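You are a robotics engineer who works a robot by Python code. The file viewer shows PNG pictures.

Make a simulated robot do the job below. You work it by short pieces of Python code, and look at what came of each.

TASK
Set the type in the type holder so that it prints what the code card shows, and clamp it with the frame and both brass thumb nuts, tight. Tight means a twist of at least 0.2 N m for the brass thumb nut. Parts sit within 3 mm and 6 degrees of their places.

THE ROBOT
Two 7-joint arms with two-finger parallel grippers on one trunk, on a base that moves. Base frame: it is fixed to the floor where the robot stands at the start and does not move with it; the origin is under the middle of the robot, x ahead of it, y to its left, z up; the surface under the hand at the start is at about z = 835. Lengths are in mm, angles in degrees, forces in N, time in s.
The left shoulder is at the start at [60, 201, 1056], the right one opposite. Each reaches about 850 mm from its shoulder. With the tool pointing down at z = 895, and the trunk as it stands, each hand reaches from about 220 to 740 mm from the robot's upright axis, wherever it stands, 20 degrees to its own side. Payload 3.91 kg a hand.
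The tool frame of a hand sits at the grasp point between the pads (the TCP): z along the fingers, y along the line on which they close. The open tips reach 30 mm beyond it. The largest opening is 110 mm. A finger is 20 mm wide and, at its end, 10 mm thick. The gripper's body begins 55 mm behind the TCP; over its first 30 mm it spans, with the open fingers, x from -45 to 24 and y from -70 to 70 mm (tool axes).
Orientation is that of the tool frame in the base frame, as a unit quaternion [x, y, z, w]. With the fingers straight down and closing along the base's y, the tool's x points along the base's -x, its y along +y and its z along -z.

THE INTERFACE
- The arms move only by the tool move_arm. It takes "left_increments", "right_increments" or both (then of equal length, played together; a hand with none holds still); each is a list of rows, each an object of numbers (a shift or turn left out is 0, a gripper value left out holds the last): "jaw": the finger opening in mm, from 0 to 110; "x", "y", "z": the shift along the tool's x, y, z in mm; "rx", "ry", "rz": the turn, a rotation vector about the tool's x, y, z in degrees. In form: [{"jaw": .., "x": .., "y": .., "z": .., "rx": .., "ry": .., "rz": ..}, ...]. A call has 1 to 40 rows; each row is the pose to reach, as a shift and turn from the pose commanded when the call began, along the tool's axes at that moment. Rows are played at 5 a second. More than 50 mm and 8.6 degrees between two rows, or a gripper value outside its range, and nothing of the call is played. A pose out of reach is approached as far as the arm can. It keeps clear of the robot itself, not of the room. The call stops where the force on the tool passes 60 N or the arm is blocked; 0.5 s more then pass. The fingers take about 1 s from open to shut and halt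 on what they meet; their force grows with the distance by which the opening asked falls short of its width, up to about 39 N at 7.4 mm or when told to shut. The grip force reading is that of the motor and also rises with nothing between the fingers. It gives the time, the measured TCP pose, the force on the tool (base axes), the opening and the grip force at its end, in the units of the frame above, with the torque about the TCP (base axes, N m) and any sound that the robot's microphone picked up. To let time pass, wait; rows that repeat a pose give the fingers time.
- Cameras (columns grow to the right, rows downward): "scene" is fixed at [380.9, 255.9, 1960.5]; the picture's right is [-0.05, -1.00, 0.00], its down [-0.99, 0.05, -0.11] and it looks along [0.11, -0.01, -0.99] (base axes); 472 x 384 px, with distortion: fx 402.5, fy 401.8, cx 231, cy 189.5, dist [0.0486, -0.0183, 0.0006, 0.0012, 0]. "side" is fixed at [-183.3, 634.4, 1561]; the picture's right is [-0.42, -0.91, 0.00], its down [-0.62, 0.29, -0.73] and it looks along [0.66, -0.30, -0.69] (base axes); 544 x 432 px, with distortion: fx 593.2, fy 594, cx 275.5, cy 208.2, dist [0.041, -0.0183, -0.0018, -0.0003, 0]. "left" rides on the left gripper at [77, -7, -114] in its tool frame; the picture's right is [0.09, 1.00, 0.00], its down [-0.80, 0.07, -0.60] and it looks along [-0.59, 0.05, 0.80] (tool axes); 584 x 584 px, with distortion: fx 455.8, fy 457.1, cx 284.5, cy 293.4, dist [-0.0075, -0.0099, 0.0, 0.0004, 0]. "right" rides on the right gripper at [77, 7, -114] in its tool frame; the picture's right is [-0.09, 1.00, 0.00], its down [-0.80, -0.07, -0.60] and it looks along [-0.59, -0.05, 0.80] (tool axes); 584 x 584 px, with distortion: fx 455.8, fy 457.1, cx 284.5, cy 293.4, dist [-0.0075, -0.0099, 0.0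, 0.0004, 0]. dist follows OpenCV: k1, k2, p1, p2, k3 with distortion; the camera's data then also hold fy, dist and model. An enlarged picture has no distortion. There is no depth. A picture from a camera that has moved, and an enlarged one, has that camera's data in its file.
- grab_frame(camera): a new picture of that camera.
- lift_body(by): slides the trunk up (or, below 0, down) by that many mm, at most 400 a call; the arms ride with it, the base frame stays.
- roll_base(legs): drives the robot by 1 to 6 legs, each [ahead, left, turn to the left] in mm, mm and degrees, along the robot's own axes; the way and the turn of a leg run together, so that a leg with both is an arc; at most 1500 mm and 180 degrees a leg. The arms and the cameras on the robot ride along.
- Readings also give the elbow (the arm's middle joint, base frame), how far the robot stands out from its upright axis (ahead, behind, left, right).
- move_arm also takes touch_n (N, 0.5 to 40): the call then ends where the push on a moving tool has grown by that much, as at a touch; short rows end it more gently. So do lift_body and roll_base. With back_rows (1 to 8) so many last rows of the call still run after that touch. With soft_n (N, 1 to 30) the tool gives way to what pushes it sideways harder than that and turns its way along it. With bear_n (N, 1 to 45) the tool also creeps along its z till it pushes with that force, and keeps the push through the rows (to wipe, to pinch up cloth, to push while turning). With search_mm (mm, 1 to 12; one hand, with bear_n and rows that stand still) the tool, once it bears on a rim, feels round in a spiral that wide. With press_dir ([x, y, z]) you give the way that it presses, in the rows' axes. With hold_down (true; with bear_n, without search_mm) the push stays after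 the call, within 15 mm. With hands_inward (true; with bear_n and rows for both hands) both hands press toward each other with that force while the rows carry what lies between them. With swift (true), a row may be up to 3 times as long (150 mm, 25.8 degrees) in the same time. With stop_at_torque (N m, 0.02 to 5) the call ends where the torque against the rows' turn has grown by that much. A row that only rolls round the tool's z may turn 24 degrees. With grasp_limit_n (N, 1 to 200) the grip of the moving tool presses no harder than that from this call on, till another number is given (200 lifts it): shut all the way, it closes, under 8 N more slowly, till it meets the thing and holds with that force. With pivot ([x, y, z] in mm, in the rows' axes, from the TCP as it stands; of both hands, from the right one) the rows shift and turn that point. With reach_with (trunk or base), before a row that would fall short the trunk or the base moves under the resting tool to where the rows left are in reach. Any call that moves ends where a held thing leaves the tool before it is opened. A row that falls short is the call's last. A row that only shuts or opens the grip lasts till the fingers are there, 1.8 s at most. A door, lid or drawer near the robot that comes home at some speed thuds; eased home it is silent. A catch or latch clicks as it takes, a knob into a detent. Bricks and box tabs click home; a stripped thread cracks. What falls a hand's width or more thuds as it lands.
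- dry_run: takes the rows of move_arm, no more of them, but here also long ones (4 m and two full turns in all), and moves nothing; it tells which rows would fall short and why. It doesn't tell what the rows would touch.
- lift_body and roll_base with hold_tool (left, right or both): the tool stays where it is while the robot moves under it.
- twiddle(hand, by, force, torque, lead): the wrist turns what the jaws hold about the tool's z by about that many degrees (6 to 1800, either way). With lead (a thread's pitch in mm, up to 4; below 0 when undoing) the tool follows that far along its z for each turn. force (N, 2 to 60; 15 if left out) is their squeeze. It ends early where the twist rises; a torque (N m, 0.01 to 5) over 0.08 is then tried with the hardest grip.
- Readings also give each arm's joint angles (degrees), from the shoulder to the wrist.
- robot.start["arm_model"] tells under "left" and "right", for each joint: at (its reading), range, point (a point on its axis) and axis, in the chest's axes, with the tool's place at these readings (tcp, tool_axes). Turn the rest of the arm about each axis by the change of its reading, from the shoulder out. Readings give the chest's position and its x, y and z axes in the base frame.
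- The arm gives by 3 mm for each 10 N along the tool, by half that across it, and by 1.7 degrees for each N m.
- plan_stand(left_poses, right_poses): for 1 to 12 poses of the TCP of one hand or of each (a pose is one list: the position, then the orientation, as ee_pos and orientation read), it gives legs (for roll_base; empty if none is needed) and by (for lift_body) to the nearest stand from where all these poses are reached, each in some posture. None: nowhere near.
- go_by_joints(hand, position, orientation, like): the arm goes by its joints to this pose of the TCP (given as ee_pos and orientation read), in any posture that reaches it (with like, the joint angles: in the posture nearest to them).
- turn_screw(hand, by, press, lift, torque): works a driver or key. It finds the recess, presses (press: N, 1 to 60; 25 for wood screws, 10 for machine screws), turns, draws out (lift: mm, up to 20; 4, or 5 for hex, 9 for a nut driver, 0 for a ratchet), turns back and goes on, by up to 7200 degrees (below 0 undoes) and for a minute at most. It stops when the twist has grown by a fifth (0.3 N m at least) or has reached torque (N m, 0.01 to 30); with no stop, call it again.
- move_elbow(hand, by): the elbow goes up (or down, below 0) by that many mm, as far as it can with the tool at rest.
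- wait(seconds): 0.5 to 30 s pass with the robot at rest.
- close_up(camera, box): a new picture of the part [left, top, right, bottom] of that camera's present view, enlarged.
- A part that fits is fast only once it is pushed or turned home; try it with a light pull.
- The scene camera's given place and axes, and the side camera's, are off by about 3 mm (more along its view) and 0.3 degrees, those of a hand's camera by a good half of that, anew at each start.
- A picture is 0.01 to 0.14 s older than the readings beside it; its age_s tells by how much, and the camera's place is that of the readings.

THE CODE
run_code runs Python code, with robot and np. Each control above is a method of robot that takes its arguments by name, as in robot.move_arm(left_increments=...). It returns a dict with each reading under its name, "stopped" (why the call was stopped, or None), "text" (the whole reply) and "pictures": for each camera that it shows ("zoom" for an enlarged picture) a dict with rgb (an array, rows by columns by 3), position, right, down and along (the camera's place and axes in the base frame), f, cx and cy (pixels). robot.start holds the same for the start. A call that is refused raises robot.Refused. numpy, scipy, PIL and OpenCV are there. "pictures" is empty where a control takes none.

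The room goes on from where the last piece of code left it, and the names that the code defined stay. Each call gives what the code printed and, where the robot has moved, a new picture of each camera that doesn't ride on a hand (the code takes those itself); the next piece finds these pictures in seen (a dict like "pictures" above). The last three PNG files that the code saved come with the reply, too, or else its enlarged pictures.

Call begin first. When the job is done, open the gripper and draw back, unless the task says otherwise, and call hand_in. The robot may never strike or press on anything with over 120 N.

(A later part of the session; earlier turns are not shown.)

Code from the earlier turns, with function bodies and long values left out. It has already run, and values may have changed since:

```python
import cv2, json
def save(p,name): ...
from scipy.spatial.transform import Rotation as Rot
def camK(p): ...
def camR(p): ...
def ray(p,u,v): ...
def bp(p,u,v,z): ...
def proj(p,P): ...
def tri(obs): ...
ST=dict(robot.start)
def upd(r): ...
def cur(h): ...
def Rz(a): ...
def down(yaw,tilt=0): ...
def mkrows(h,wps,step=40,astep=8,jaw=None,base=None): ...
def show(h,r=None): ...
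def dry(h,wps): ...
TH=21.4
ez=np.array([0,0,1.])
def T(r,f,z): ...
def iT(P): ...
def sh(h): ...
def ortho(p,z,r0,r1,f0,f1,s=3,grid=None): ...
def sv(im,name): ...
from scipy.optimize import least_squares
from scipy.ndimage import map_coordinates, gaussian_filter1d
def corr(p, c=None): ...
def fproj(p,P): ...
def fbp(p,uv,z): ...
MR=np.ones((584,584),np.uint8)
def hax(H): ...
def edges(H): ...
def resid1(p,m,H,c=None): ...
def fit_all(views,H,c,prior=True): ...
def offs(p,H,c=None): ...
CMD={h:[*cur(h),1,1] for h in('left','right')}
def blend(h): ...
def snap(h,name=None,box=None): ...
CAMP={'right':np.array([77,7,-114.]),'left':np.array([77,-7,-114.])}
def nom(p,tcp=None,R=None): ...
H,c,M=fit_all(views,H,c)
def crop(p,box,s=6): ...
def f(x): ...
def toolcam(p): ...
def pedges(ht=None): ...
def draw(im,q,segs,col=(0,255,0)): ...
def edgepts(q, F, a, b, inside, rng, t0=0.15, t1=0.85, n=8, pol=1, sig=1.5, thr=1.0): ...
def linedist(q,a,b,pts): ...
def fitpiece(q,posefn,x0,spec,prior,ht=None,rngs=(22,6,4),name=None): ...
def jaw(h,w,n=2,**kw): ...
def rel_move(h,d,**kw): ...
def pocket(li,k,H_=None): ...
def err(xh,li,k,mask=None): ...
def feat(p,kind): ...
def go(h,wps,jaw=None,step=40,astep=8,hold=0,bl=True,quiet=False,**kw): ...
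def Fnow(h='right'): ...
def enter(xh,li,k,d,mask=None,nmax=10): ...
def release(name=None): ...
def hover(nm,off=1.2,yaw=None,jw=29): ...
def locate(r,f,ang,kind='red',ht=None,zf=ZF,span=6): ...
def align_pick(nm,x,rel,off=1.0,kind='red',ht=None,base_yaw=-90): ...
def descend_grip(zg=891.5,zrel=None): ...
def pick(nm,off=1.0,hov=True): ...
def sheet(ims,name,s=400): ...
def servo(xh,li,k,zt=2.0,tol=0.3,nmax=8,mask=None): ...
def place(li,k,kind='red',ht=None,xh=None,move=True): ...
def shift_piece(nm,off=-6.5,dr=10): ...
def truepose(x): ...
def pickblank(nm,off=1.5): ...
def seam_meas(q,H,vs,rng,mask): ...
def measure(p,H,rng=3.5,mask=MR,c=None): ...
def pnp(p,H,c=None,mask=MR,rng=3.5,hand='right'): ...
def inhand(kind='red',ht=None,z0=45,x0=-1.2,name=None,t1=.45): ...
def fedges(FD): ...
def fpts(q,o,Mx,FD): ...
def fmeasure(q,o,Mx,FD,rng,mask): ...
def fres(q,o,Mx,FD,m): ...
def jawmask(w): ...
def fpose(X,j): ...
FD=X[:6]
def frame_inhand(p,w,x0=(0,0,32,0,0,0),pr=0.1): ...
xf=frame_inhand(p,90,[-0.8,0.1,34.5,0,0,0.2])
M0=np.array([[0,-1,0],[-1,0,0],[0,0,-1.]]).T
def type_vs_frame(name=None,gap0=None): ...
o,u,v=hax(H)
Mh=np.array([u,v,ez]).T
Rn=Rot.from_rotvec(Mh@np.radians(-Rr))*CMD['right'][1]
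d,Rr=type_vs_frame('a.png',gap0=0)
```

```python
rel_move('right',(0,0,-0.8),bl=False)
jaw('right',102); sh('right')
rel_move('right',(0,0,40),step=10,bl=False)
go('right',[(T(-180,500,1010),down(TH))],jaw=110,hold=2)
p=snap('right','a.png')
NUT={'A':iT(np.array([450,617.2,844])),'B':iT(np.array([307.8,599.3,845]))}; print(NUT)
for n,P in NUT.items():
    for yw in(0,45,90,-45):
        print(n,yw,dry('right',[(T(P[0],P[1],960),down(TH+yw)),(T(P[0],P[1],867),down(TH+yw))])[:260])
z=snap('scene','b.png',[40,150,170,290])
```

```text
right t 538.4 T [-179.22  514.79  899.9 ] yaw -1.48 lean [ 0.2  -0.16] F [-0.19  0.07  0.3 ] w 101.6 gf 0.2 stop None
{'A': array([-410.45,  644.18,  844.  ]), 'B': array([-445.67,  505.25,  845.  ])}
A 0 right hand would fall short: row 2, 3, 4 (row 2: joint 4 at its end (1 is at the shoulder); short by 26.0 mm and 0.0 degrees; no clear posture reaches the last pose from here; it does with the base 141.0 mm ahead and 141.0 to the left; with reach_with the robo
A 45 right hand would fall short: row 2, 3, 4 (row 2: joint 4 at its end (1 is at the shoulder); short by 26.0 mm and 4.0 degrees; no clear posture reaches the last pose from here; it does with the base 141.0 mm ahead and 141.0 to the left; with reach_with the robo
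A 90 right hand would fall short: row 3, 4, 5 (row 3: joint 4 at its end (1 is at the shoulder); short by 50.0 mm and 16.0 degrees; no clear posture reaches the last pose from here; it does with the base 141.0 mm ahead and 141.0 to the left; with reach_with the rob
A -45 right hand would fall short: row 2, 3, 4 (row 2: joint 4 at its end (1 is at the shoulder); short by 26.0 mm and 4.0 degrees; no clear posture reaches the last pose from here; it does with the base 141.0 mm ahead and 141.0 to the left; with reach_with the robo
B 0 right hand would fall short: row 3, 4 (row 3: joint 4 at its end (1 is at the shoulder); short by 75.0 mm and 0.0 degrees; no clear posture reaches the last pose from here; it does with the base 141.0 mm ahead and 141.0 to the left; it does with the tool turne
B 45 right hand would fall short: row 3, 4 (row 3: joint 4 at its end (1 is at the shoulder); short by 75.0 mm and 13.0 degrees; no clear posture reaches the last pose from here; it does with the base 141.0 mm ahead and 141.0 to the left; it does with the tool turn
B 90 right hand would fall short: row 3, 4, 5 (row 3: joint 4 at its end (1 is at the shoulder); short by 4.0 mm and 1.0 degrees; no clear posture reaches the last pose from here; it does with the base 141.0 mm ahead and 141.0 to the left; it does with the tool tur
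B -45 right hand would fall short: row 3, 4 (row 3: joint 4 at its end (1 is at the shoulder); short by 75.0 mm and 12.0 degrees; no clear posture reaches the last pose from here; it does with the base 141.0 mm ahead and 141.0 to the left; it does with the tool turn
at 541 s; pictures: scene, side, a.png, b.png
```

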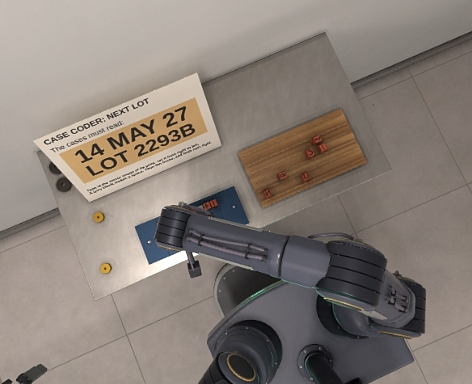

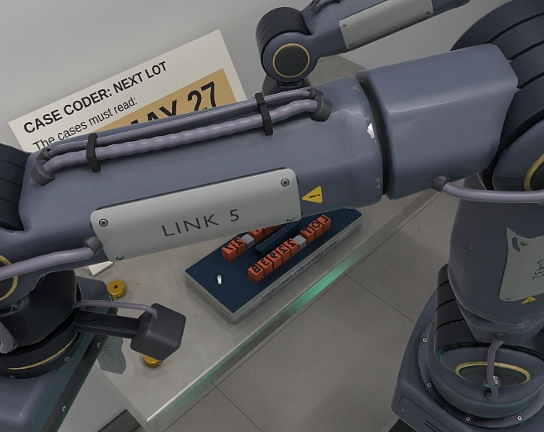

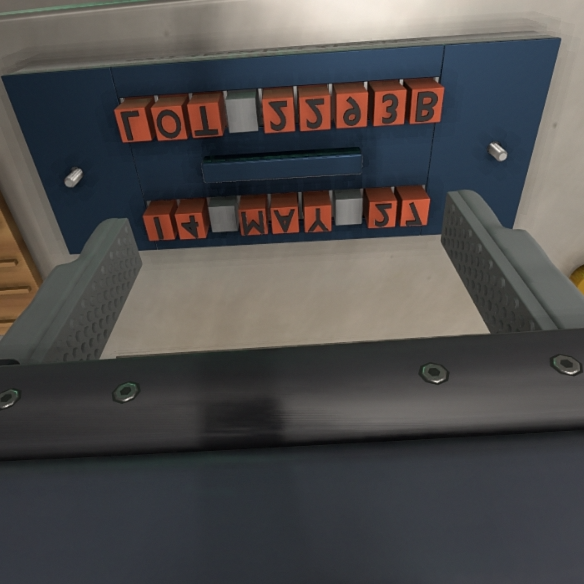

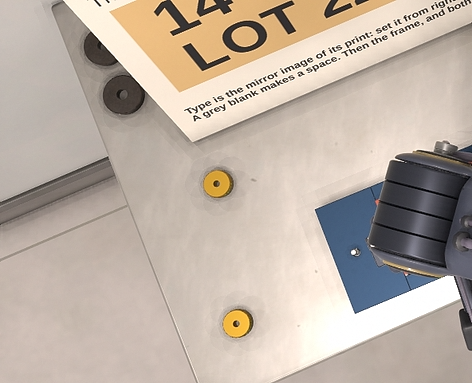

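```python
r=upd(robot.roll_base(legs=[[0,230,0]])); print(r['stopped'],ST['robot x, y, heading'])
for h in('left','right'): CMD[h]=[*cur(h),1,1]; sh(h)
go('right',[(T(-445,505,940),down(TH))],jaw=60,hold=2); sh('right')
pn1=snap('right','a.png'); uv=fproj(corr(pn1),T(*NUT['B'])); 
zn1=snap('right','b.png',[uv[0]-50,uv[1]-50,uv[0]+50,uv[1]+50])
```

```text
None [-10.6, 292.2, 22.2]
left t 543.0 T [-845.43  327.13 1130.7 ] yaw 30.40 lean [0. 0.] F [ 0.56 -0.22  0.7 ] w 110.2 gf 0.2 stop None
right t 543.0 T [-428.32  496.09 1012.  ] yaw 0.03 lean [-0.16 -0.2 ] F [ 1.13 -0.12  0.2 ] w 109.5 gf 0.1 stop None
right t 544.4 T [-443.85  504.97  939.2 ] yaw -0.08 lean [ 0.23 -0.04] F [ 0.54  0.   -0.2 ] w 64.1 gf 0.0 stop None
at 544 s; pictures: scene, side, a.png, b.png
```

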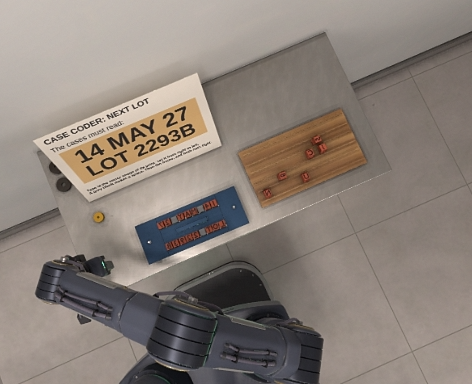

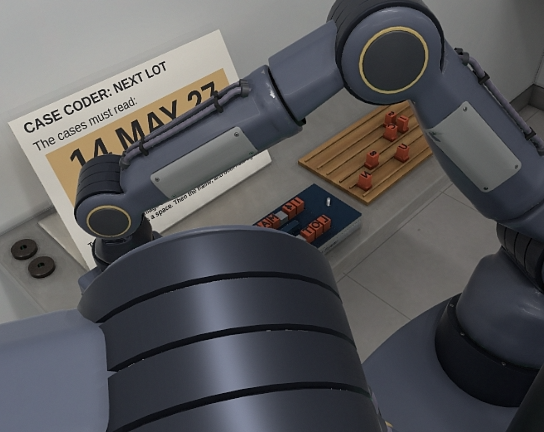

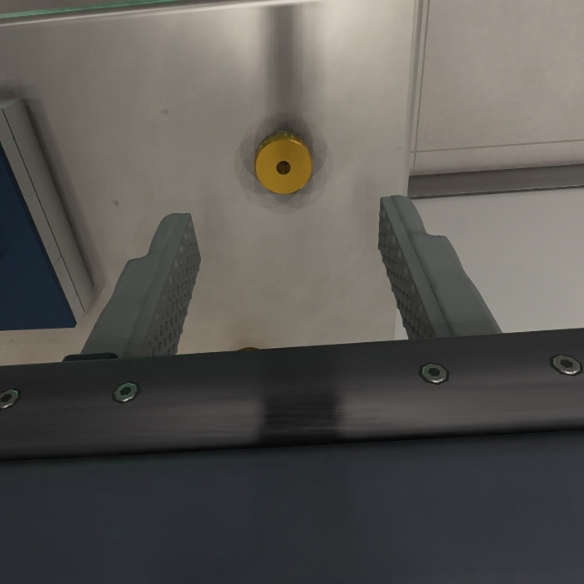

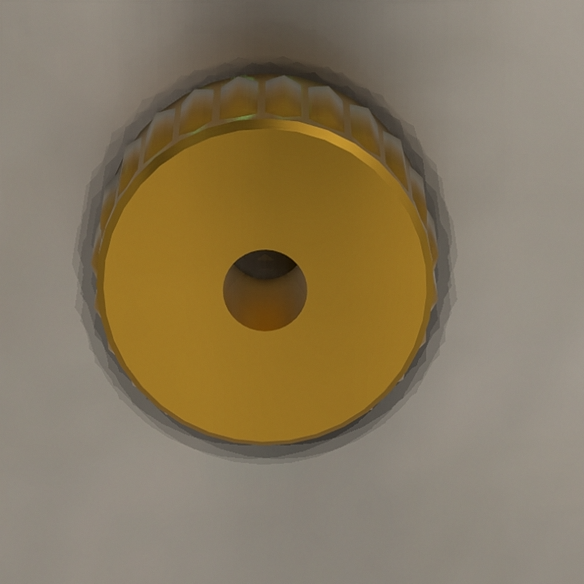

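```python
def zoom_at(P,half=50,name=None,h='right'):
    p=snap(h); uv=fproj(corr(p),P); uv=np.clip(uv,half,584-half)
    return snap(h,name,[uv[0]-half,uv[1]-half,uv[0]+half,uv[1]+half])
go('right',[(T(-445,470,905),down(TH))],jaw=110,hold=3); sh('right')
zn2=zoom_at(T(*NUT['B']),50,'a.png')
go('right',[(T(-425,505,905),down(TH+90))],hold=2); sh('right')
zn3=zoom_at(T(*NUT['B']),50,'b.png')
```

```text
right t 545.6 T [-443.33  470.39  907.  ] yaw -0.08 lean [0. 0.] F [-1.37 -0.75  0.8 ] w 110.0 gf 0.1 stop None
right t 548.5 T [-423.86  505.83  904.9 ] yaw 90.11 lean [-0.09 -0.06] F [-0.04 -0.09  0.1 ] w 110.0 gf 0.1 stop None
at 549 s; pictures: scene, side, a.png, b.png
```

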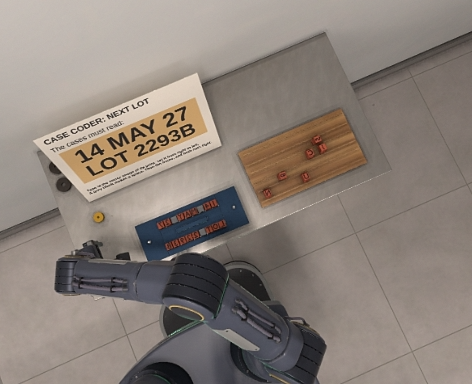

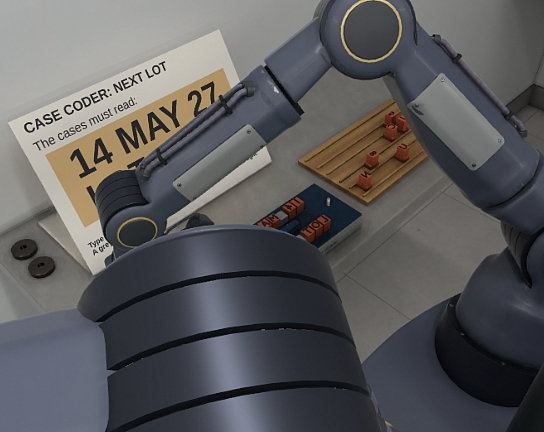

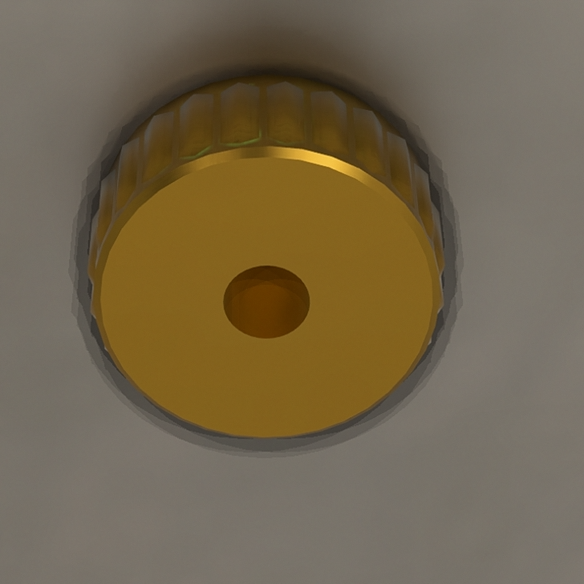

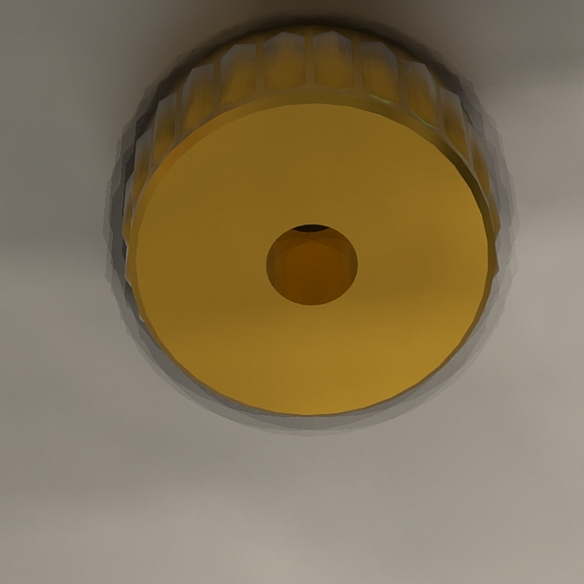

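```python
Pn=tri([(corr(zn1),265,290.5),(corr(zn2),266.5,302),(corr(zn3),312,265)]); print(iT(Pn))
for z_,c_,a,b,h1,h2,o1,o2 in((zn1,(265,290.5),(104,290),(427,285),(223,290),(307,290),(95,285),(436,280)),(zn2,(266.5,302),(100,300),(433,295),(223,302),(310,301),(89,285),(443,275)),(zn3,(312,265),(136,262),(488,258),(266,265),(358,264),(125,250),(499,245))):
    q=corr(z_); print(iT(bp(q,*c_,Pn[2])),[np.linalg.norm(bp(q,*m,Pn[2]-dz)-bp(q,*n,Pn[2]-dz)).round(2) for m,n,dz in((a,b,0),(h1,h2,0),(o1,o2,2))])
# height: bottom rim on the camera side, and the hole's lower rim
for z_,c_,bot in((zn2,(266.5,302),(262,77)),(zn3,(312,265),(310,26))):
    q=corr(z_); C=bp(q,*c_,Pn[2])
    print([(h,np.linalg.norm((bp(q,*bot,Pn[2]-h)-C)[:2]).round(2)) for h in(9,10,11,12,13,14)])
q=corr(zn1); C=bp(q,265,290.5,Pn[2]); print([(h,np.linalg.norm((bp(q,265,278,Pn[2]-h)-C)[:2]).round(2)) for h in(9,10,11,12,13,14)])
```

```text
[-443.15  504.22  846.44]
[-443.54  504.05  846.44] [np.float64(26.0), np.float64(6.76), np.float64(27.68)]
[-443.26  505.04  846.44] [np.float64(26.13), np.float64(6.83), np.float64(27.97)]
[-442.46  503.77  846.44] [np.float64(25.89), np.float64(6.77), np.float64(27.74)]
[(9, np.float64(15.02)), (10, np.float64(14.49)), (11, np.float64(13.96)), (12, np.float64(13.43)), (13, np.float64(12.9)), (14, np.float64(12.37))]
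[(9, np.float64(14.8)), (10, np.float64(14.35)), (11, np.float64(13.91)), (12, np.float64(13.46)), (13, np.float64(13.02)), (14, np.float64(12.58))]
[(9, np.float64(2.37)), (10, np.float64(2.75)), (11, np.float64(3.13)), (12, np.float64(3.51)), (13, np.float64(3.89)), (14, np.float64(4.27))]
at 549 s; pictures: none, as the robot has not moved
```

```python
SL=T(-301.8,518.8,881); SR=T(-59,511.4,881)
go('right',[(T(-425,505,950),None),(T(-301.8,518.8,945),down(TH))],hold=2); sh('right')
ps1=snap('right','c.png'); zs1=zoom_at(SL,45,'a.png')
go('right',[(T(-315,518.8,935),down(TH-90))],hold=2); sh('right')
ps2=snap('right'); zs2=zoom_at(SL,45,'b.png')
```

```text
right t 551.8 T [-303.49  519.99  942.3 ] yaw -0.20 lean [ 0.07 -0.25] F [ 0.13 -0.48  0.  ] w 110.0 gf 0.0 stop None
right t 554.7 T [-316.17  519.69  936.  ] yaw -90.21 lean [ 0.16 -0.03] F [0.36 1.47 0.5 ] w 110.0 gf 0.1 stop None
at 555 s; pictures: scene, side, c.png, a.png, b.png
```

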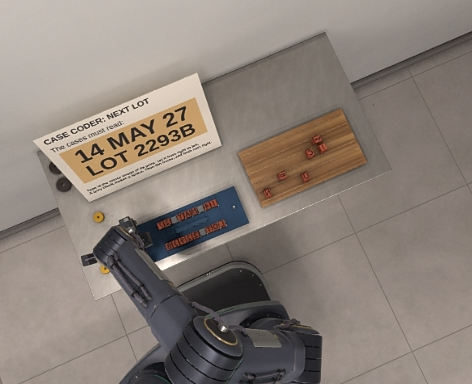

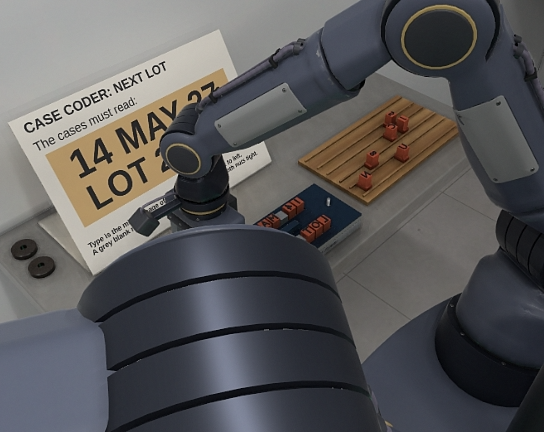

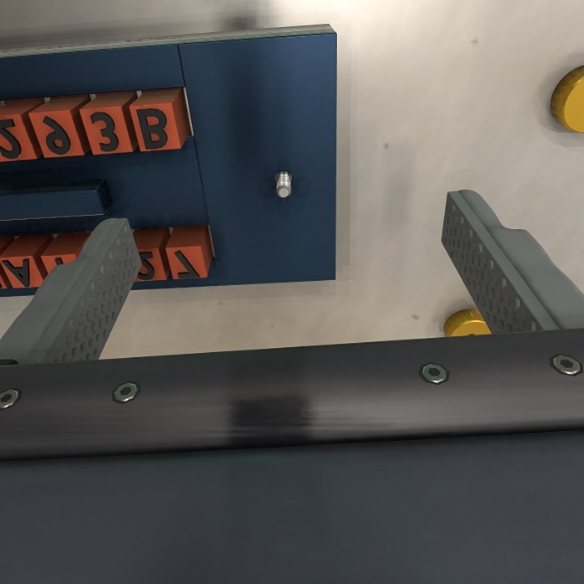

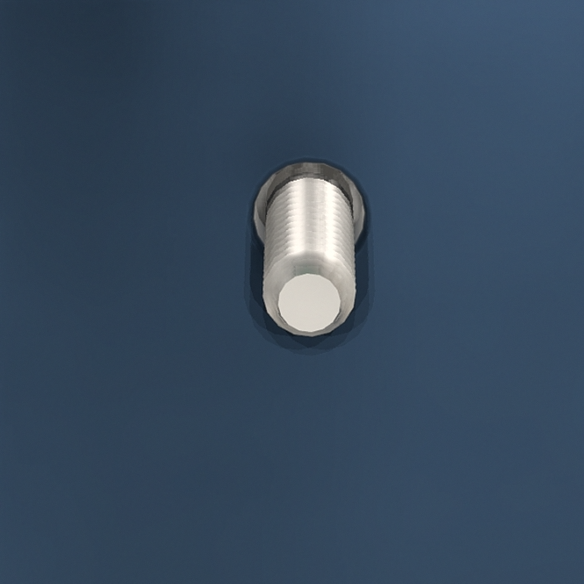

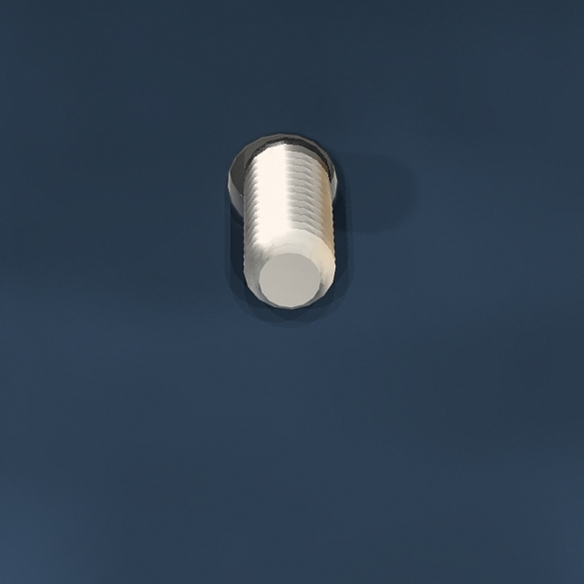

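```python
Ps=tri([(corr(zs1),310,303),(corr(zs2),290.5,280)]); print('stud',iT(Ps),[iT(bp(corr(z_),*c_,881)) for z_,c_ in((zs1,(310,303)),(zs2,(290.5,280)))])
print('dia',np.linalg.norm(bp(corr(zs1),263,292,880)-bp(corr(zs1),356,290,880)))
def find_nut(P,ztop=846.8,half=55):
    z=zoom_at(P,half); q=corr(z); im=z['rgb'].astype(float)
    m=((im[...,0]-im[...,2])>45).astype(np.uint8)
    n,lab,st,cen=cv2.connectedComponentsWithStats(m); j=1+st[1:,4].argmax()
    cnt=max(cv2.findContours((lab==j).astype(np.uint8),cv2.RETR_EXTERNAL,cv2.CHAIN_APPROX_NONE)[0],key=len)[:,0].astype(float)
    W=fbp(q,cnt,ztop); c0=W.mean(0); away=c0-np.array(q['position']); away[2]=0; away/=np.linalg.norm(away)
    sel=((W-c0)@away)>4
    s=least_squares(lambda x:np.linalg.norm(W[sel,:2]-x[:2],axis=1)-x[2],[c0[0],c0[1],13],loss='soft_l1',f_scale=.1)
    C=np.r_[s.x[:2],ztop]; tcp=np.array(z['position'])-z['R'].apply(CAMP['right'])
    print('nut',iT(C),'R %.2f'%s.x[2],'rel',iT(C-tcp))
    uv=fproj(q,C); img=z['rgb'].copy(); cv2.drawMarker(img,(int(uv[0]),int(uv[1])),(0,255,0),cv2.MARKER_CROSS,20,1)
    return C,C-tcp,img
go('right',[(T(-380,510,950),None),(T(-443.2,504.3,950),down(TH)),(T(-443.2,504.3,900),None)],jaw=44,hold=2)
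C,rel,im=find_nut(Pn); sv(im,'a.png')
```

```text
stud [-303.09  518.69  881.89] [array([-302.9 ,  519.28,  881.  ]), array([-302.8,  518.5,  881. ])]
dia 6.033101602333885
nut [-442.82  504.11  846.8 ] R 13.59 rel [  0.95   1.36 -55.52]
at 559 s; pictures: scene, side, a.png
```

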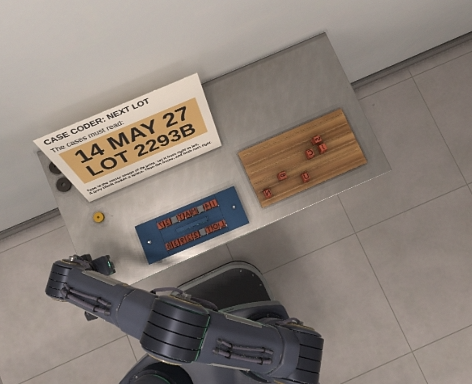

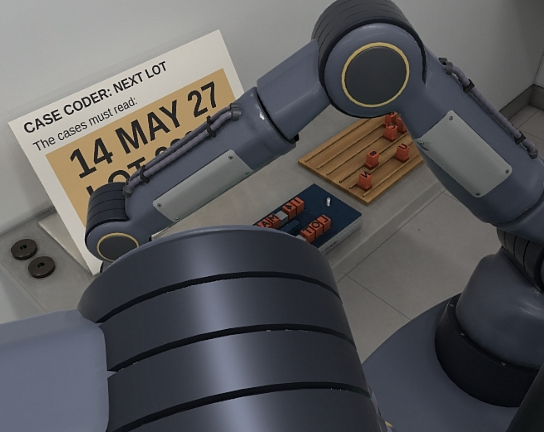

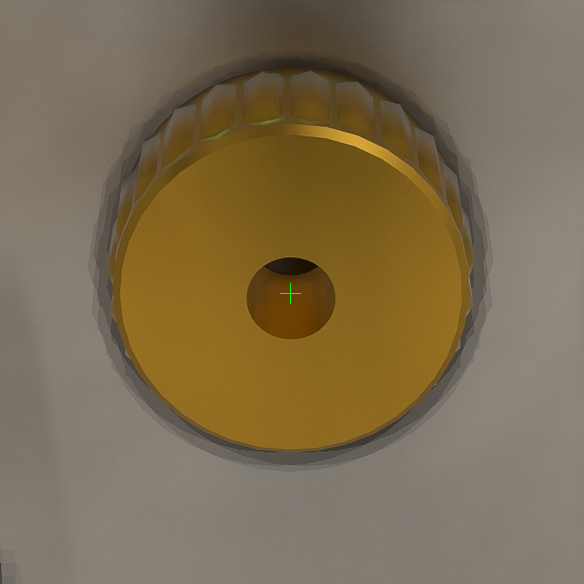

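```python
NB=[232,195,342,305]
def hole_in_tool(ztop,name=None,x0=(0,0)):
    z=snap('right',None,NB); q=toolcam(z); F=np.log(z['rgb'][...,1].astype(float)+5)*100
    x=np.array([x0[0],x0[1],ztop,]); an=np.linspace(0,2*np.pi,48,endpoint=False); U=np.c_[np.cos(an),np.sin(an),0*an]
    best=None
    gs=np.arange(-3.5,3.51,0.15); X,Y=np.meshgrid(gs,gs); Cc=np.stack([X+x[0],Y+x[1],0*X+ztop],-1)
    def samp(P): uv=fproj(q,P); return map_coordinates(F,[uv[...,1],uv[...,0]],order=1,mode='nearest')
    sc=np.clip(samp(Cc[:,:,None]+U*3.65)-samp(Cc[:,:,None]+U*3.15),-25,25).mean(-1)
    C=Cc[np.unravel_index(sc.argmax(),sc.shape)]
    ts=np.arange(2.9,3.9,0.02); I=samp(C+U[:,None]*ts[None,:,None]); d=gaussian_filter1d(I,3,order=1,axis=1); rr=ts[d.argmax(1)]; W=C+U*rr[:,None]
    s=least_squares(lambda x:np.linalg.norm(W[:,:2]-x[:2],axis=1)-x[2],[C[0],C[1],3.4],loss='soft_l1',f_scale=.03)
    C=np.r_[s.x[:2],ztop]; print('hole in tool',C,'R %.3f'%s.x[2])
    img=z['rgb'].copy(); cv2.polylines(img,[(fproj(q,C+U*s.x[2])*16).astype(np.int32)],True,(0,255,0),1,cv2.LINE_AA,4)
    if name: sv(img,name)
    return C,img
def nut_down(rel):
    rel_move('right',(iT(rel)[0],iT(rel)[1]+0.4,-26),bl=False,step=10,touch_n=4)
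    r=rel_move('right',(0,0,-14),step=1.5,touch_n=3,bl=False); sh('right'); assert r['stopped']
    hole_in_tool(18.7)
    rel_move('right',(0,0,2.2),bl=False,hold=1); sh('right')
nut_down(rel)
Ch,im=hole_in_tool(20.9,'a.png')
```

```text
STOP/OFF stopped in row 10 (right hand): the force on the tool changed by as much as was asked; the commanded pose now lies on the row's line, as far along as the tool got off [-1.17  0.74  6.21]
right t 563.0 T [-443.29  506.68  866.3 ] yaw 0.03 lean [-0.09  0.13] F [-0.76 -0.02 -0.6 ] w 43.9 gf 0.1 stop stopped in row 10 (right hand): the force on the tool changed by as much as was asked; the commanded pose now lies on the row's line, as far along as the tool got
hole in tool [ 2.4  -1.32 18.7 ] R 3.360
right t 563.8 T [-444.27  506.1   866.7 ] yaw 0.03 lean [-0.09  0.13] F [ 1.23 -0.16 -0.2 ] w 43.9 gf 0.1 stop None
hole in tool [ 1.68 -1.94 20.9 ] R 3.363
at 564 s; pictures: scene, side, a.png
```

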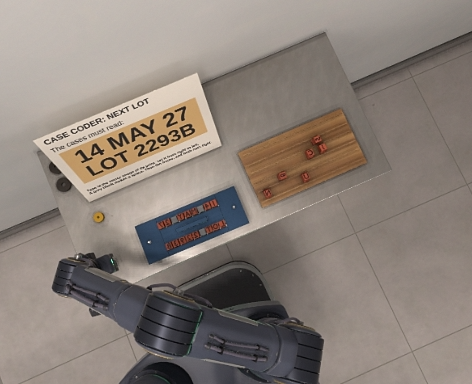

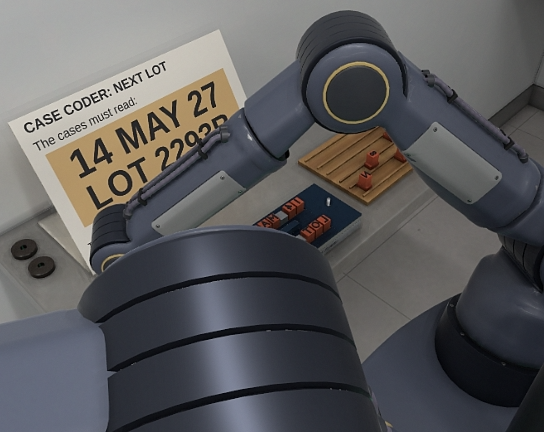

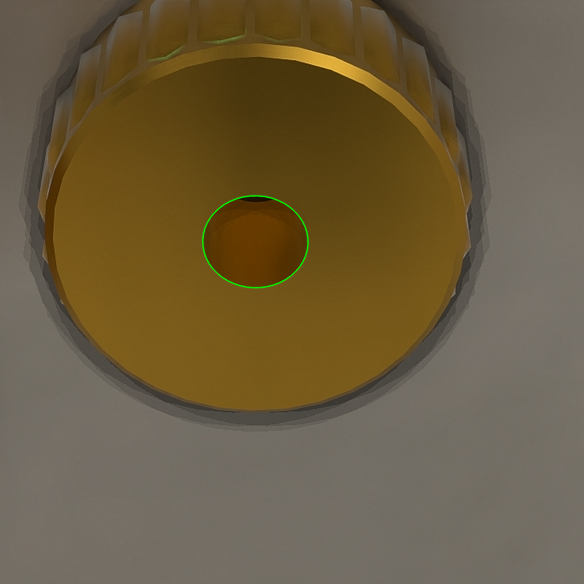

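```python
def tool_move(h,d,**kw): return go(h,[(CMD[h][0]+CMD[h][1].apply(d),None)],**kw)
def centre_on_nut(Ch,zt=20.9,tol=0.45,n=5):
    for i in range(n):
        e=Ch[:2]-[0.2,0.25]
        if np.abs(e).max()<tol: break
        tool_move('right',[e[0]*.9,e[1]*.9,0],bl=False,hold=1); Ch,im=hole_in_tool(zt)
    return Ch
Ch=centre_on_nut(Ch); sh('right')
jaw('right',0,grasp_limit_n=25); sh('right')
Ch,i1=hole_in_tool(20.9)
rel_move('right',(0,0,20),step=7,bl=False,hold=1); sh('right')
Ch,i2=hole_in_tool(20.9); sheet([i1,i2],'a.png',584)
go('right',[(T(-443,505,965),None),(T(-302.8,518.8,965),None),(T(-302.8,518.8,955),None)],hold=2); sh('right')
p=snap('right','b.png'); z=snap('right','c.png',[225,150,345,270])
```

```text
hole in tool [ 0.51  0.75 20.9 ] R 3.362
hole in tool [ 0.61  0.56 20.9 ] R 3.357
right t 564.7 T [-440.75  504.93  867.8 ] yaw 0.03 lean [-0.09  0.13] F [0.87 0.3  0.2 ] w 43.9 gf 0.1 stop None
right t 566.3 T [-440.75  504.93  867.4 ] yaw 0.03 lean [-0.02 -0.11] F [-0.09  0.04 -0.2 ] w 26.1 gf 22.5 stop None
hole in tool [ 0.33  0.22 20.9 ] R 3.373
right t 567.2 T [-440.82  506.68  885.8 ] yaw 0.03 lean [0. 0.] F [ 0.69 -0.16  0.2 ] w 26.1 gf 22.7 stop None
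hole in tool [ 0.33  0.21 20.9 ] R 3.372
right t 569.3 T [-302.83  521.12  952.8 ] yaw 0.03 lean [0. 0.] F [ 0.25 -0.74  0.1 ] w 26.1 gf 22.3 stop None
at 569 s; pictures: scene, side, a.png, b.png, c.png
```

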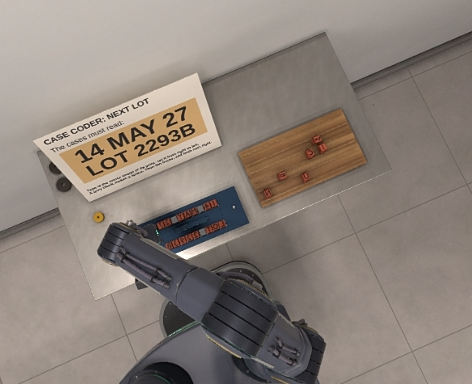

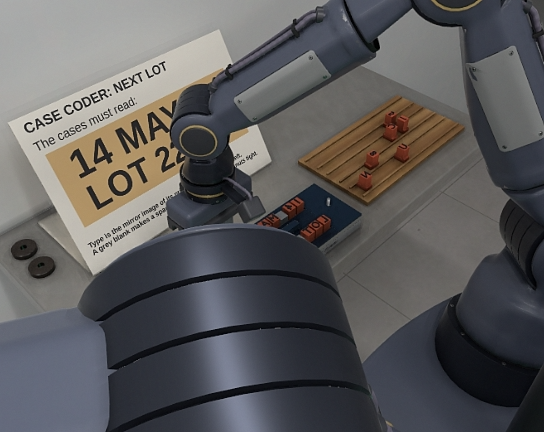

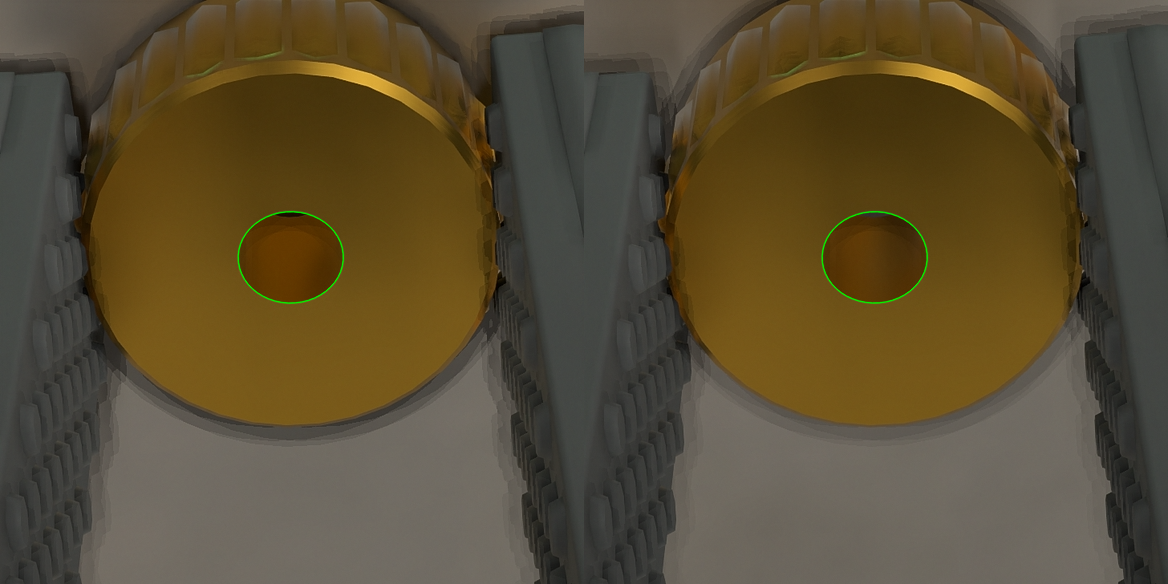

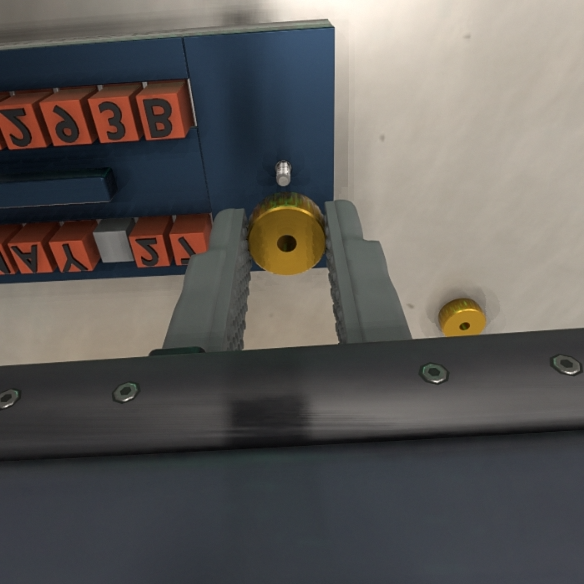

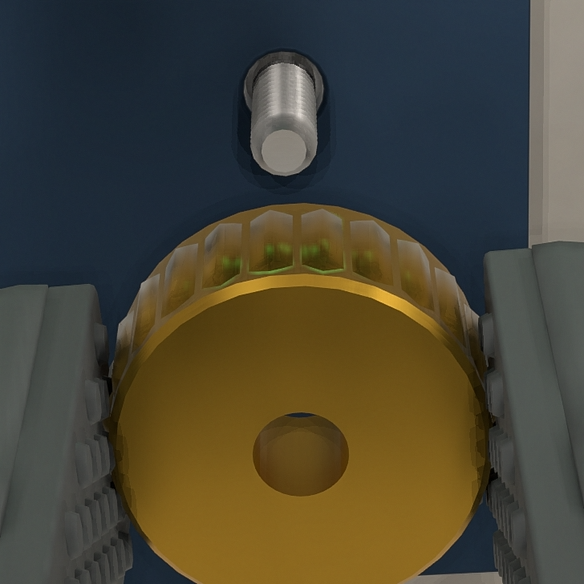

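```python
zs3=z; ps3=p
HF=np.array([H[0]-0.6,H[1],867.2,H[3]])
def oedges(end):
    L,W=FD[0],FD[1]; out=[]
    for t in np.linspace(20,140,25): out+=[(end*t,-W/2,0,-1),(end*t,W/2,0,1)]
    for t in np.linspace(-50,50,21): out.append((end*L/2,t,end,0))
    return np.array(out)
MN=np.ones((584,584),np.uint8)
cv2.fillPoly(MN,[np.array([(0,358),(145,345),(158,335),(183,250),(205,243),(213,205),(245,202),(262,190),(300,185),(320,196),(355,195),(367,232),(386,236),(420,335),(584,320),(584,584),(0,584)])],0); MN[:3]=0;MN[:,:3]=0;MN[:,-3:]=0
def pnp_frame(p,end,mask=MN,ret=False):
    tcp=0.25*p['tcp']+0.75*(np.array(p['position'])-p['R'].apply(CAMP['right'])); R=p['R']
    o,u,v=hax(HF); E=oedges(end); N=E[:,2:3]*u+E[:,3:4]*v; TT=np.cross(ez,N); C=o+E[:,:1]*u+E[:,1:2]*v
    im=p['rgb'].astype(float); F=im[...,0]
    C=C-(((np.array(p['position'])-C)*N).sum(1)>0)[:,None]*ez*3
    for it in range(3):
        q=corr(nom(p,tcp,R)); rng=3 if it==0 else 1.0; ts=np.arange(-rng,rng+.01,.1); m=[]
        for i in range(len(C)):
            uv=fproj(q,C[i]+ts[:,None,None]*N[i]+np.linspace(-2,2,5)[None,:,None]*TT[i])
            if uv.min()<0 or uv.max()>583 or not mask[uv[...,1].astype(int),uv[...,0].astype(int)].all(): continue
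            I=map_coordinates(F,[uv[...,1],uv[...,0]],order=1).mean(1); Bl=map_coordinates(im[...,2]-im[...,0],[uv[...,1],uv[...,0]],order=1).mean(1)
            if Bl.min()<-40: continue
            d=gaussian_filter1d(I,2.5,order=1); j=d.argmax()
            if it==0:
                ok=np.where(d>0.45*d.max())[0]; j=ok[0]
                while j<len(d)-1 and d[j+1]>d[j]: j+=1
            if j<2 or j>len(ts)-3 or d[j]<1: continue
            dj=0.5*(d[j-1]-d[j+1])/(d[j-1]-2*d[j]+d[j+1]); m.append((i,*fproj(q,C[i]+(ts[j]+dj*.1)*N[i])))
        m=np.array(m); i=m[:,0].astype(int)
        def f(x):
            Rn=Rot.from_rotvec(np.radians(x[3:]))*R; qq=corr(nom(p,tcp+x[:3],Rn))
            W=fbp(qq,m[:,1:],C[i,2]); return np.r_[((W-C[i])*N[i]).sum(1),np.degrees((Rn*p['R'].inv()).as_rotvec())*[1,1,.1]]
        s=least_squares(f,np.zeros(6),loss='soft_l1',f_scale=.1); tcp=tcp+s.x[:3]; R=Rot.from_rotvec(np.radians(s.x[3:]))*R
    cnt=[int((E[i,3]==-1).sum()),int((E[i,3]==1).sum()),int((E[i,2]!=0).sum())]
    return tcp,R,np.median(np.abs(s.fun)),cnt
ob=[]
for p_,z_,c_,mk in((ps1,zs1,(310,303),MR),(ps2,zs2,(290.5,280),MR),(ps3,zs3,(284,151),MN)):
    t,R,e,n=pnp_frame(p_,-1,mk); print(iT(t),iT(p_['tcp']),e,n); ob.append((corr(nom(z_,t,R)),*c_))
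    print('   tip at 881.5',iT(bp(*ob[-1],881.5)))
print(iT(tri(ob)))
```

```text
[-304.42  519.18  944.18] [-302.14  519.04  944.46] 0.02423096903189948 [24, 19, 21]
   tip at 881.5 [-303.6  518.9  881.5]
[-317.84  518.13  936.44] [-315.2   518.95  935.17] 0.02193206779574694 [18, 17, 21]
   tip at 881.5 [-303.54  519.35  881.5 ]
[-304.4   520.    954.38] [-302.81  519.57  954.27] 0.02461782298656596 [25, 8, 13]
   tip at 881.5 [-303.52  518.94  881.5 ]
[-303.48  519.19  881.08]
at 569 s; pictures: none, as the robot has not moved
```

```python
STUD={-1:T(-303.53,519.1,881.2)}
def nerr(end,Cb):
    p=snap('right'); t,R,e,n=pnp_frame(p,end)
    d=iT(t+R.apply(Cb)-STUD[end]); print('  nut err',d,'fit %.3f'%e,n,'F',Fnow(),'lean',(iT(R.as_matrix()[:,2])[:2]*57.3).round(2)); return d
def nservo(end,Cb,zt=2.0,tol=0.35,nmax=8):
    for i in range(nmax):
        d=nerr(end,Cb); assert np.abs(d[:2]).max()<6
        if np.abs(d[:2]).max()<tol and d[2]<zt+1.2: break
        g=1.0 if np.abs(d[:2]).max()>1 else 0.8
        z_=zt if d[2]<12 else 7
        dz=z_-d[2] if abs(z_-d[2])>0.8 else 0
        rel_move('right',(-d[0]*g,-d[1]*g,dz),step=8,bl=False,hold=1,touch_n=4)
    return d
Cb=np.array([0.33,0.21,32.9])
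d=nservo(-1,Cb)
r=rel_move('right',(-d[0]*.5,-d[1]*.5,-8),step=1,touch_n=3,bl=False); d=nerr(-1,Cb); sh('right')
Ch,im=hole_in_tool(20.9,'a.png')
```

```text
nut err [-1.08  0.59 40.28] fit 0.019 [25, 8, 13] F [ 0.25 -0.74  0.1 ] lean [-0.    0.02]
  nut err [-0.47 -1.17  7.31] fit 0.022 [22, 8, 10] F [ 0.61  0.73 -1.4 ] lean [0.01 0.02]
  nut err [0.78 0.55 1.43] fit 0.020 [22, 8, 9] F [-0.36  0.46 -0.3 ] lean [0.02 0.02]
  nut err [0.54 0.09 1.8 ] fit 0.025 [22, 8, 9] F [-0.22 -0.02 -1.3 ] lean [0.01 0.02]
  nut err [-0.12 -0.2   1.15] fit 0.019 [22, 8, 9] F [ 0.65 -0.26 -0.2 ] lean [-0.04  0.02]
  nut err [-0.21 -0.22 -6.89] fit 0.024 [21, 8, 9] F [ 0.95 -1.13 -0.8 ] lean [-0.02  0.02]
right t 575.7 T [-301.86  519.78  906.1 ] yaw 0.03 lean [-0.02 -0.11] F [ 0.95 -1.13 -0.8 ] w 26.1 gf 22.1 stop None
hole in tool [ 0.45  0.2  20.9 ] R 3.368
at 576 s; pictures: scene, side, a.png
```

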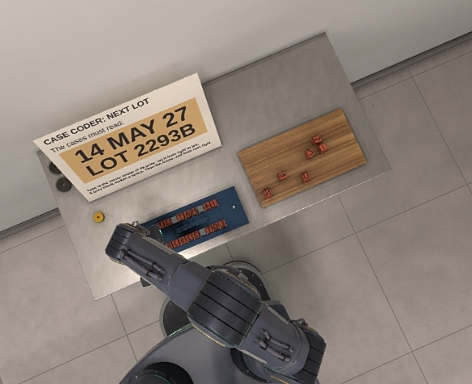

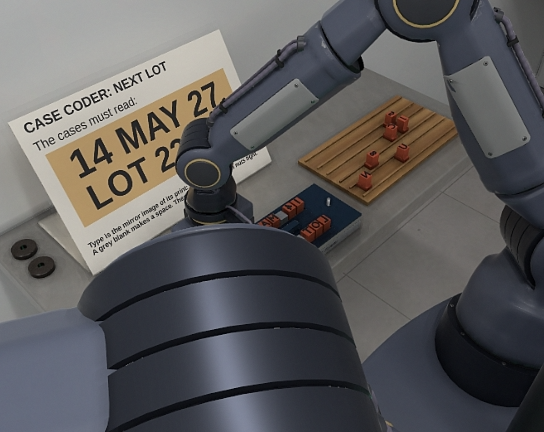

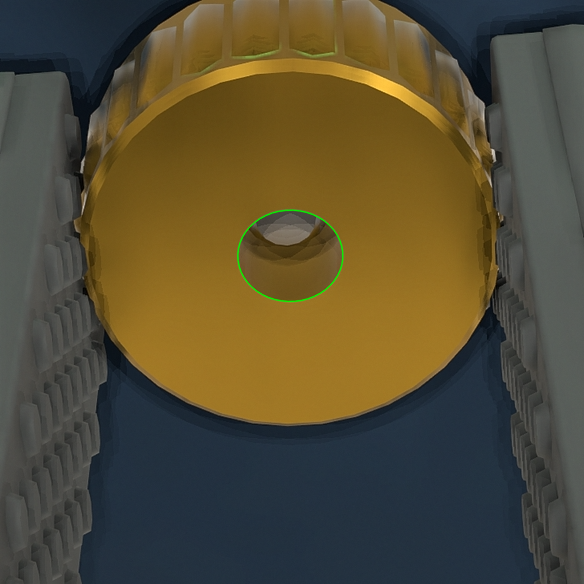

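```python
r=rel_move('right',(0.1,0.1,-8),step=1,touch_n=3,bl=False); d=nerr(-1,Cb); sh('right'); print(r['text'])
Ch,im=hole_in_tool(20.9,'a.png')
```

```text
STOP/OFF stopped in row 3 (right hand): the force on the tool changed by as much as was asked; the commanded pose now lies on the row's line, as far along as the tool got off [1.94 1.11 5.43]
  nut err [ 0.04 -0.48 -8.15] fit 0.023 [21, 8, 8] F [ 3.44 -3.28 -0.5 ] lean [0.04 0.01]
right t 576.8 T [-300.21  520.96  905.1 ] yaw 0.05 lean [ 0.09 -0.13] F [ 3.44 -3.28 -0.5 ] w 26.1 gf 22.1 stop stopped in row 3 (right hand): the force on the tool changed by as much as was asked; the commanded pose now lies on the row's line, as far along as the tool got
time_s: 576.8
left_ee_pos: [-3.6, 906.1, 1130.8]
left_orientation: [-0.437, 0.9, 0.0, -0.001]
left_ft_force: [0.9, 0.4, -0.4]
left_wrist_torque: [-0.01, -0.02, 0.02]
left_gripper_width: 110.2
left_grip_force: 0.0
left_joint angles: [31.4, -0.8, -22.8, 81.4, -12.0, 83.0, -24.8]
left_elbow: [-77.3, 604.6, 1374.2]
right_ee_pos: [375.5, 469.6, 905.1]
right_orientation: [-0.186, 0.982, -0.001, -0.001]
right_ft_force: [-1.8, -4.4, -0.5]
right_wrist_torque: [-0.04, 0.05, -0.04]
right_gripper_width: 26.1
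right_grip_force: 22.1
right_joint angles: [-40.0, 48.0, -10.9, 97.3, -12.1, 46.8, 41.7]
right_elbow: [269.8, 265.5, 1324.4]
right joints allow a turn about the tool's z of: [190.0, -250.0]
trunk travel left (down, up): [-501.0, 89.0]
robot x, y, heading: [-10.6, 292.0, 22.1]
stands out: [481.0, 287.0, 635.0, 298.0]
chest position: [-8.9, 291.3, 1056.2]
chest axes: [[0.9275, 0.3737, -0.0011], [-0.3737, 0.9275, -0.001], [0.0006, 0.0014, 1.0]]
stopped in row 3 (right hand): the force on the tool changed by as much as was asked; the commanded pose now lies on the row's line, as far along as the tool got
hole in tool [ 0.64  0.21 20.9 ] R 3.365
at 577 s; pictures: scene, side, a.png
```

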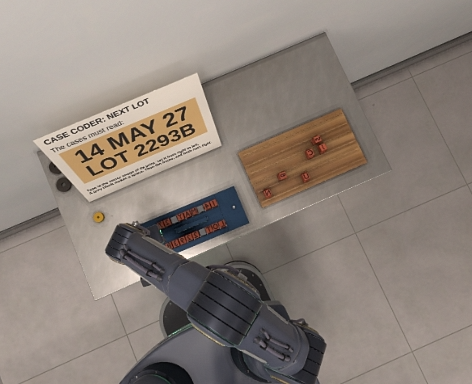

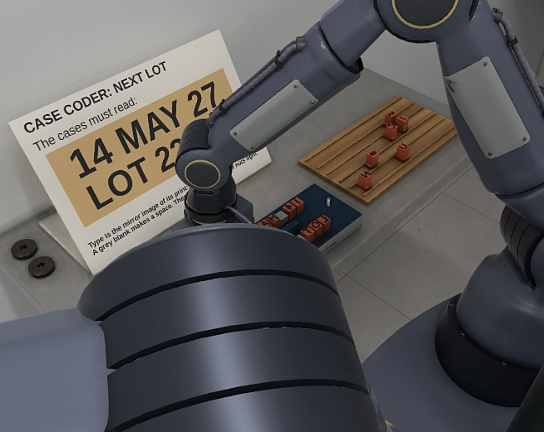

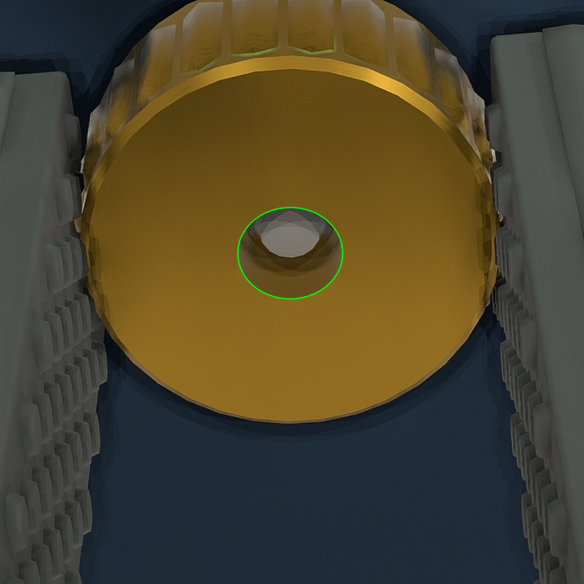

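```python
def ease(n=4,thr=1.3):
    for i in range(n):
        upd(robot.wait(seconds=0.5)); F=Fnow(); print('  F',F,'Tq',ST['right_wrist_torque'])
        if np.abs(F[:2]).max()<thr: break
        rel_move('right',(0.13*F[0],0.13*F[1],0),bl=False,hold=1)
ease(); d=nerr(-1,Cb)
r=upd(robot.twiddle(hand='right',by=720,force=15,lead=1.0)); print(r['text']); sh('right')
```

```text
F [ 2.51 -3.45 -0.3 ] Tq [-0.03, 0.01, 0.01]
  F [ 4.09 -0.53  2.6 ] Tq [-0.09, 0.04, 0.03]
  F [ 2.13  1.31 -1.3 ] Tq [-0.06, 0.01, -0.06]
  F [ 2.49  2.78 -1.5 ] Tq [-0.12, -0.04, -0.05]
  nut err [ 0.1  -0.52 -7.92] fit 0.019 [21, 8, 8] F [ 1.23 -0.7   2.4 ] lean [0.04 0.01]
time_s: 627.8
left_ee_pos: [-3.7, 906.0, 1130.8]
left_orientation: [-0.437, 0.9, 0.0, 0.0]
left_ft_force: [-0.2, 1.2, 0.3]
left_mean force: [0.12, -0.02, 0.08]
left_wrist_torque: [0.01, 0.02, 0.02]
left_gripper_width: 110.2
left_grip_force: 0.0
left_joint angles: [31.4, -1.0, -22.8, 81.4, -12.1, 83.0, -24.8]
left_elbow: [-75.0, 601.9, 1372.8]
right_ee_pos: [372.9, 469.6, 902.8]
right_orientation: [-0.183, 0.983, -0.002, 0.002]
right_ft_force: [-0.1, 0.4, -0.3]
right_mean force: [0.03, -0.23, -0.35]
right_wrist_torque: [0.02, -0.03, 0.04]
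right_gripper_width: 40.9
right_grip_force: 0.1
right_joint angles: [-42.6, 48.5, -14.2, 97.7, -9.2, 45.9, 39.9]
right_elbow: [262.3, 274.1, 1326.1]
trunk travel left (down, up): [-501.0, 89.0]
robot x, y, heading: [-10.6, 292.0, 22.1]
stands out: [480.0, 287.0, 635.0, 298.0]
chest position: [-8.7, 291.7, 1056.2]
chest axes: [[0.9275, 0.3737, -0.0013], [-0.3738, 0.9275, -0.0013], [0.0007, 0.0017, 1.0]]
fingers rolled: 720.0
strokes: 6
right t 627.8 T [-301.16  518.54  902.8 ] yaw -0.31 lean [0.27 0.18] F [-0.41  0.05 -0.3 ] w 40.9 gf 0.1 stop None
at 628 s; pictures: scene, side
```

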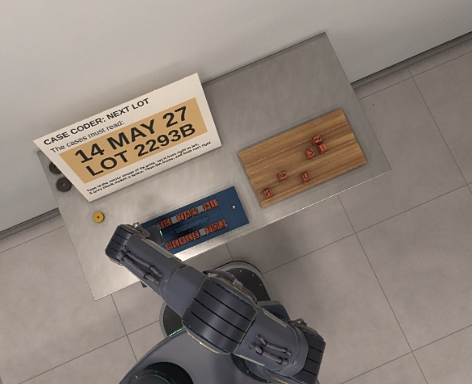

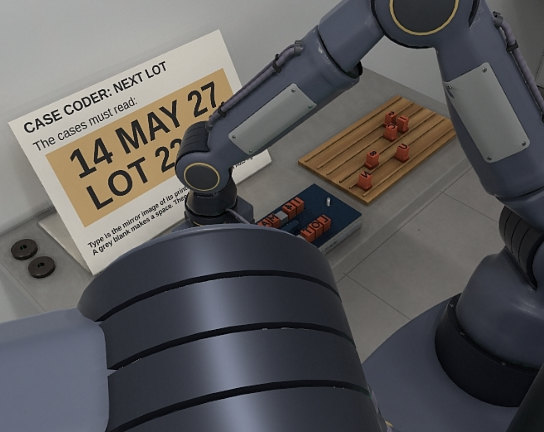

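```python
CMD['right'][0]=CMD['right'][0]-ez*2; blend('right'); print(iT(CMD['right'][0]))
def nut_height(end,name=None):
    # nut top's height from the hole's bearing, given that it is on the stud's axis
    p=snap('right'); M=MN.copy(); M[190:360,120:250]=0; M[185:340,320:450]=0
    t,R,e,n=pnp_frame(p,end,M)
    z0=R.inv().apply(STUD[end]-t); print('stud tip in tool',z0,'tcp',iT(t))
    z=snap('right',name,NB); return t,R,z
t,R,z=nut_height(-1,'a.png')
Ch,im=hole_in_tool(20.9)
q=corr(nom(z,t,R)); uv=fproj(toolcam(z),Ch)
for zz in(882,883,884,885,886): print(zz,iT(bp(q,*uv,zz)-STUD[-1])[:2])
```

```text
[-300.9   519.37  902.97]
stud tip in tool [-0.97  0.02 23.5 ] tcp [-303.53  518.12  904.7 ]
hole in tool [-0.08 -0.18 20.9 ] R 3.356
882 [0.28 0.17]
883 [ 0.23 -0.42]
884 [ 0.19 -1.01]
885 [ 0.14 -1.59]
886 [ 0.09 -2.18]
at 628 s; pictures: a.png
```

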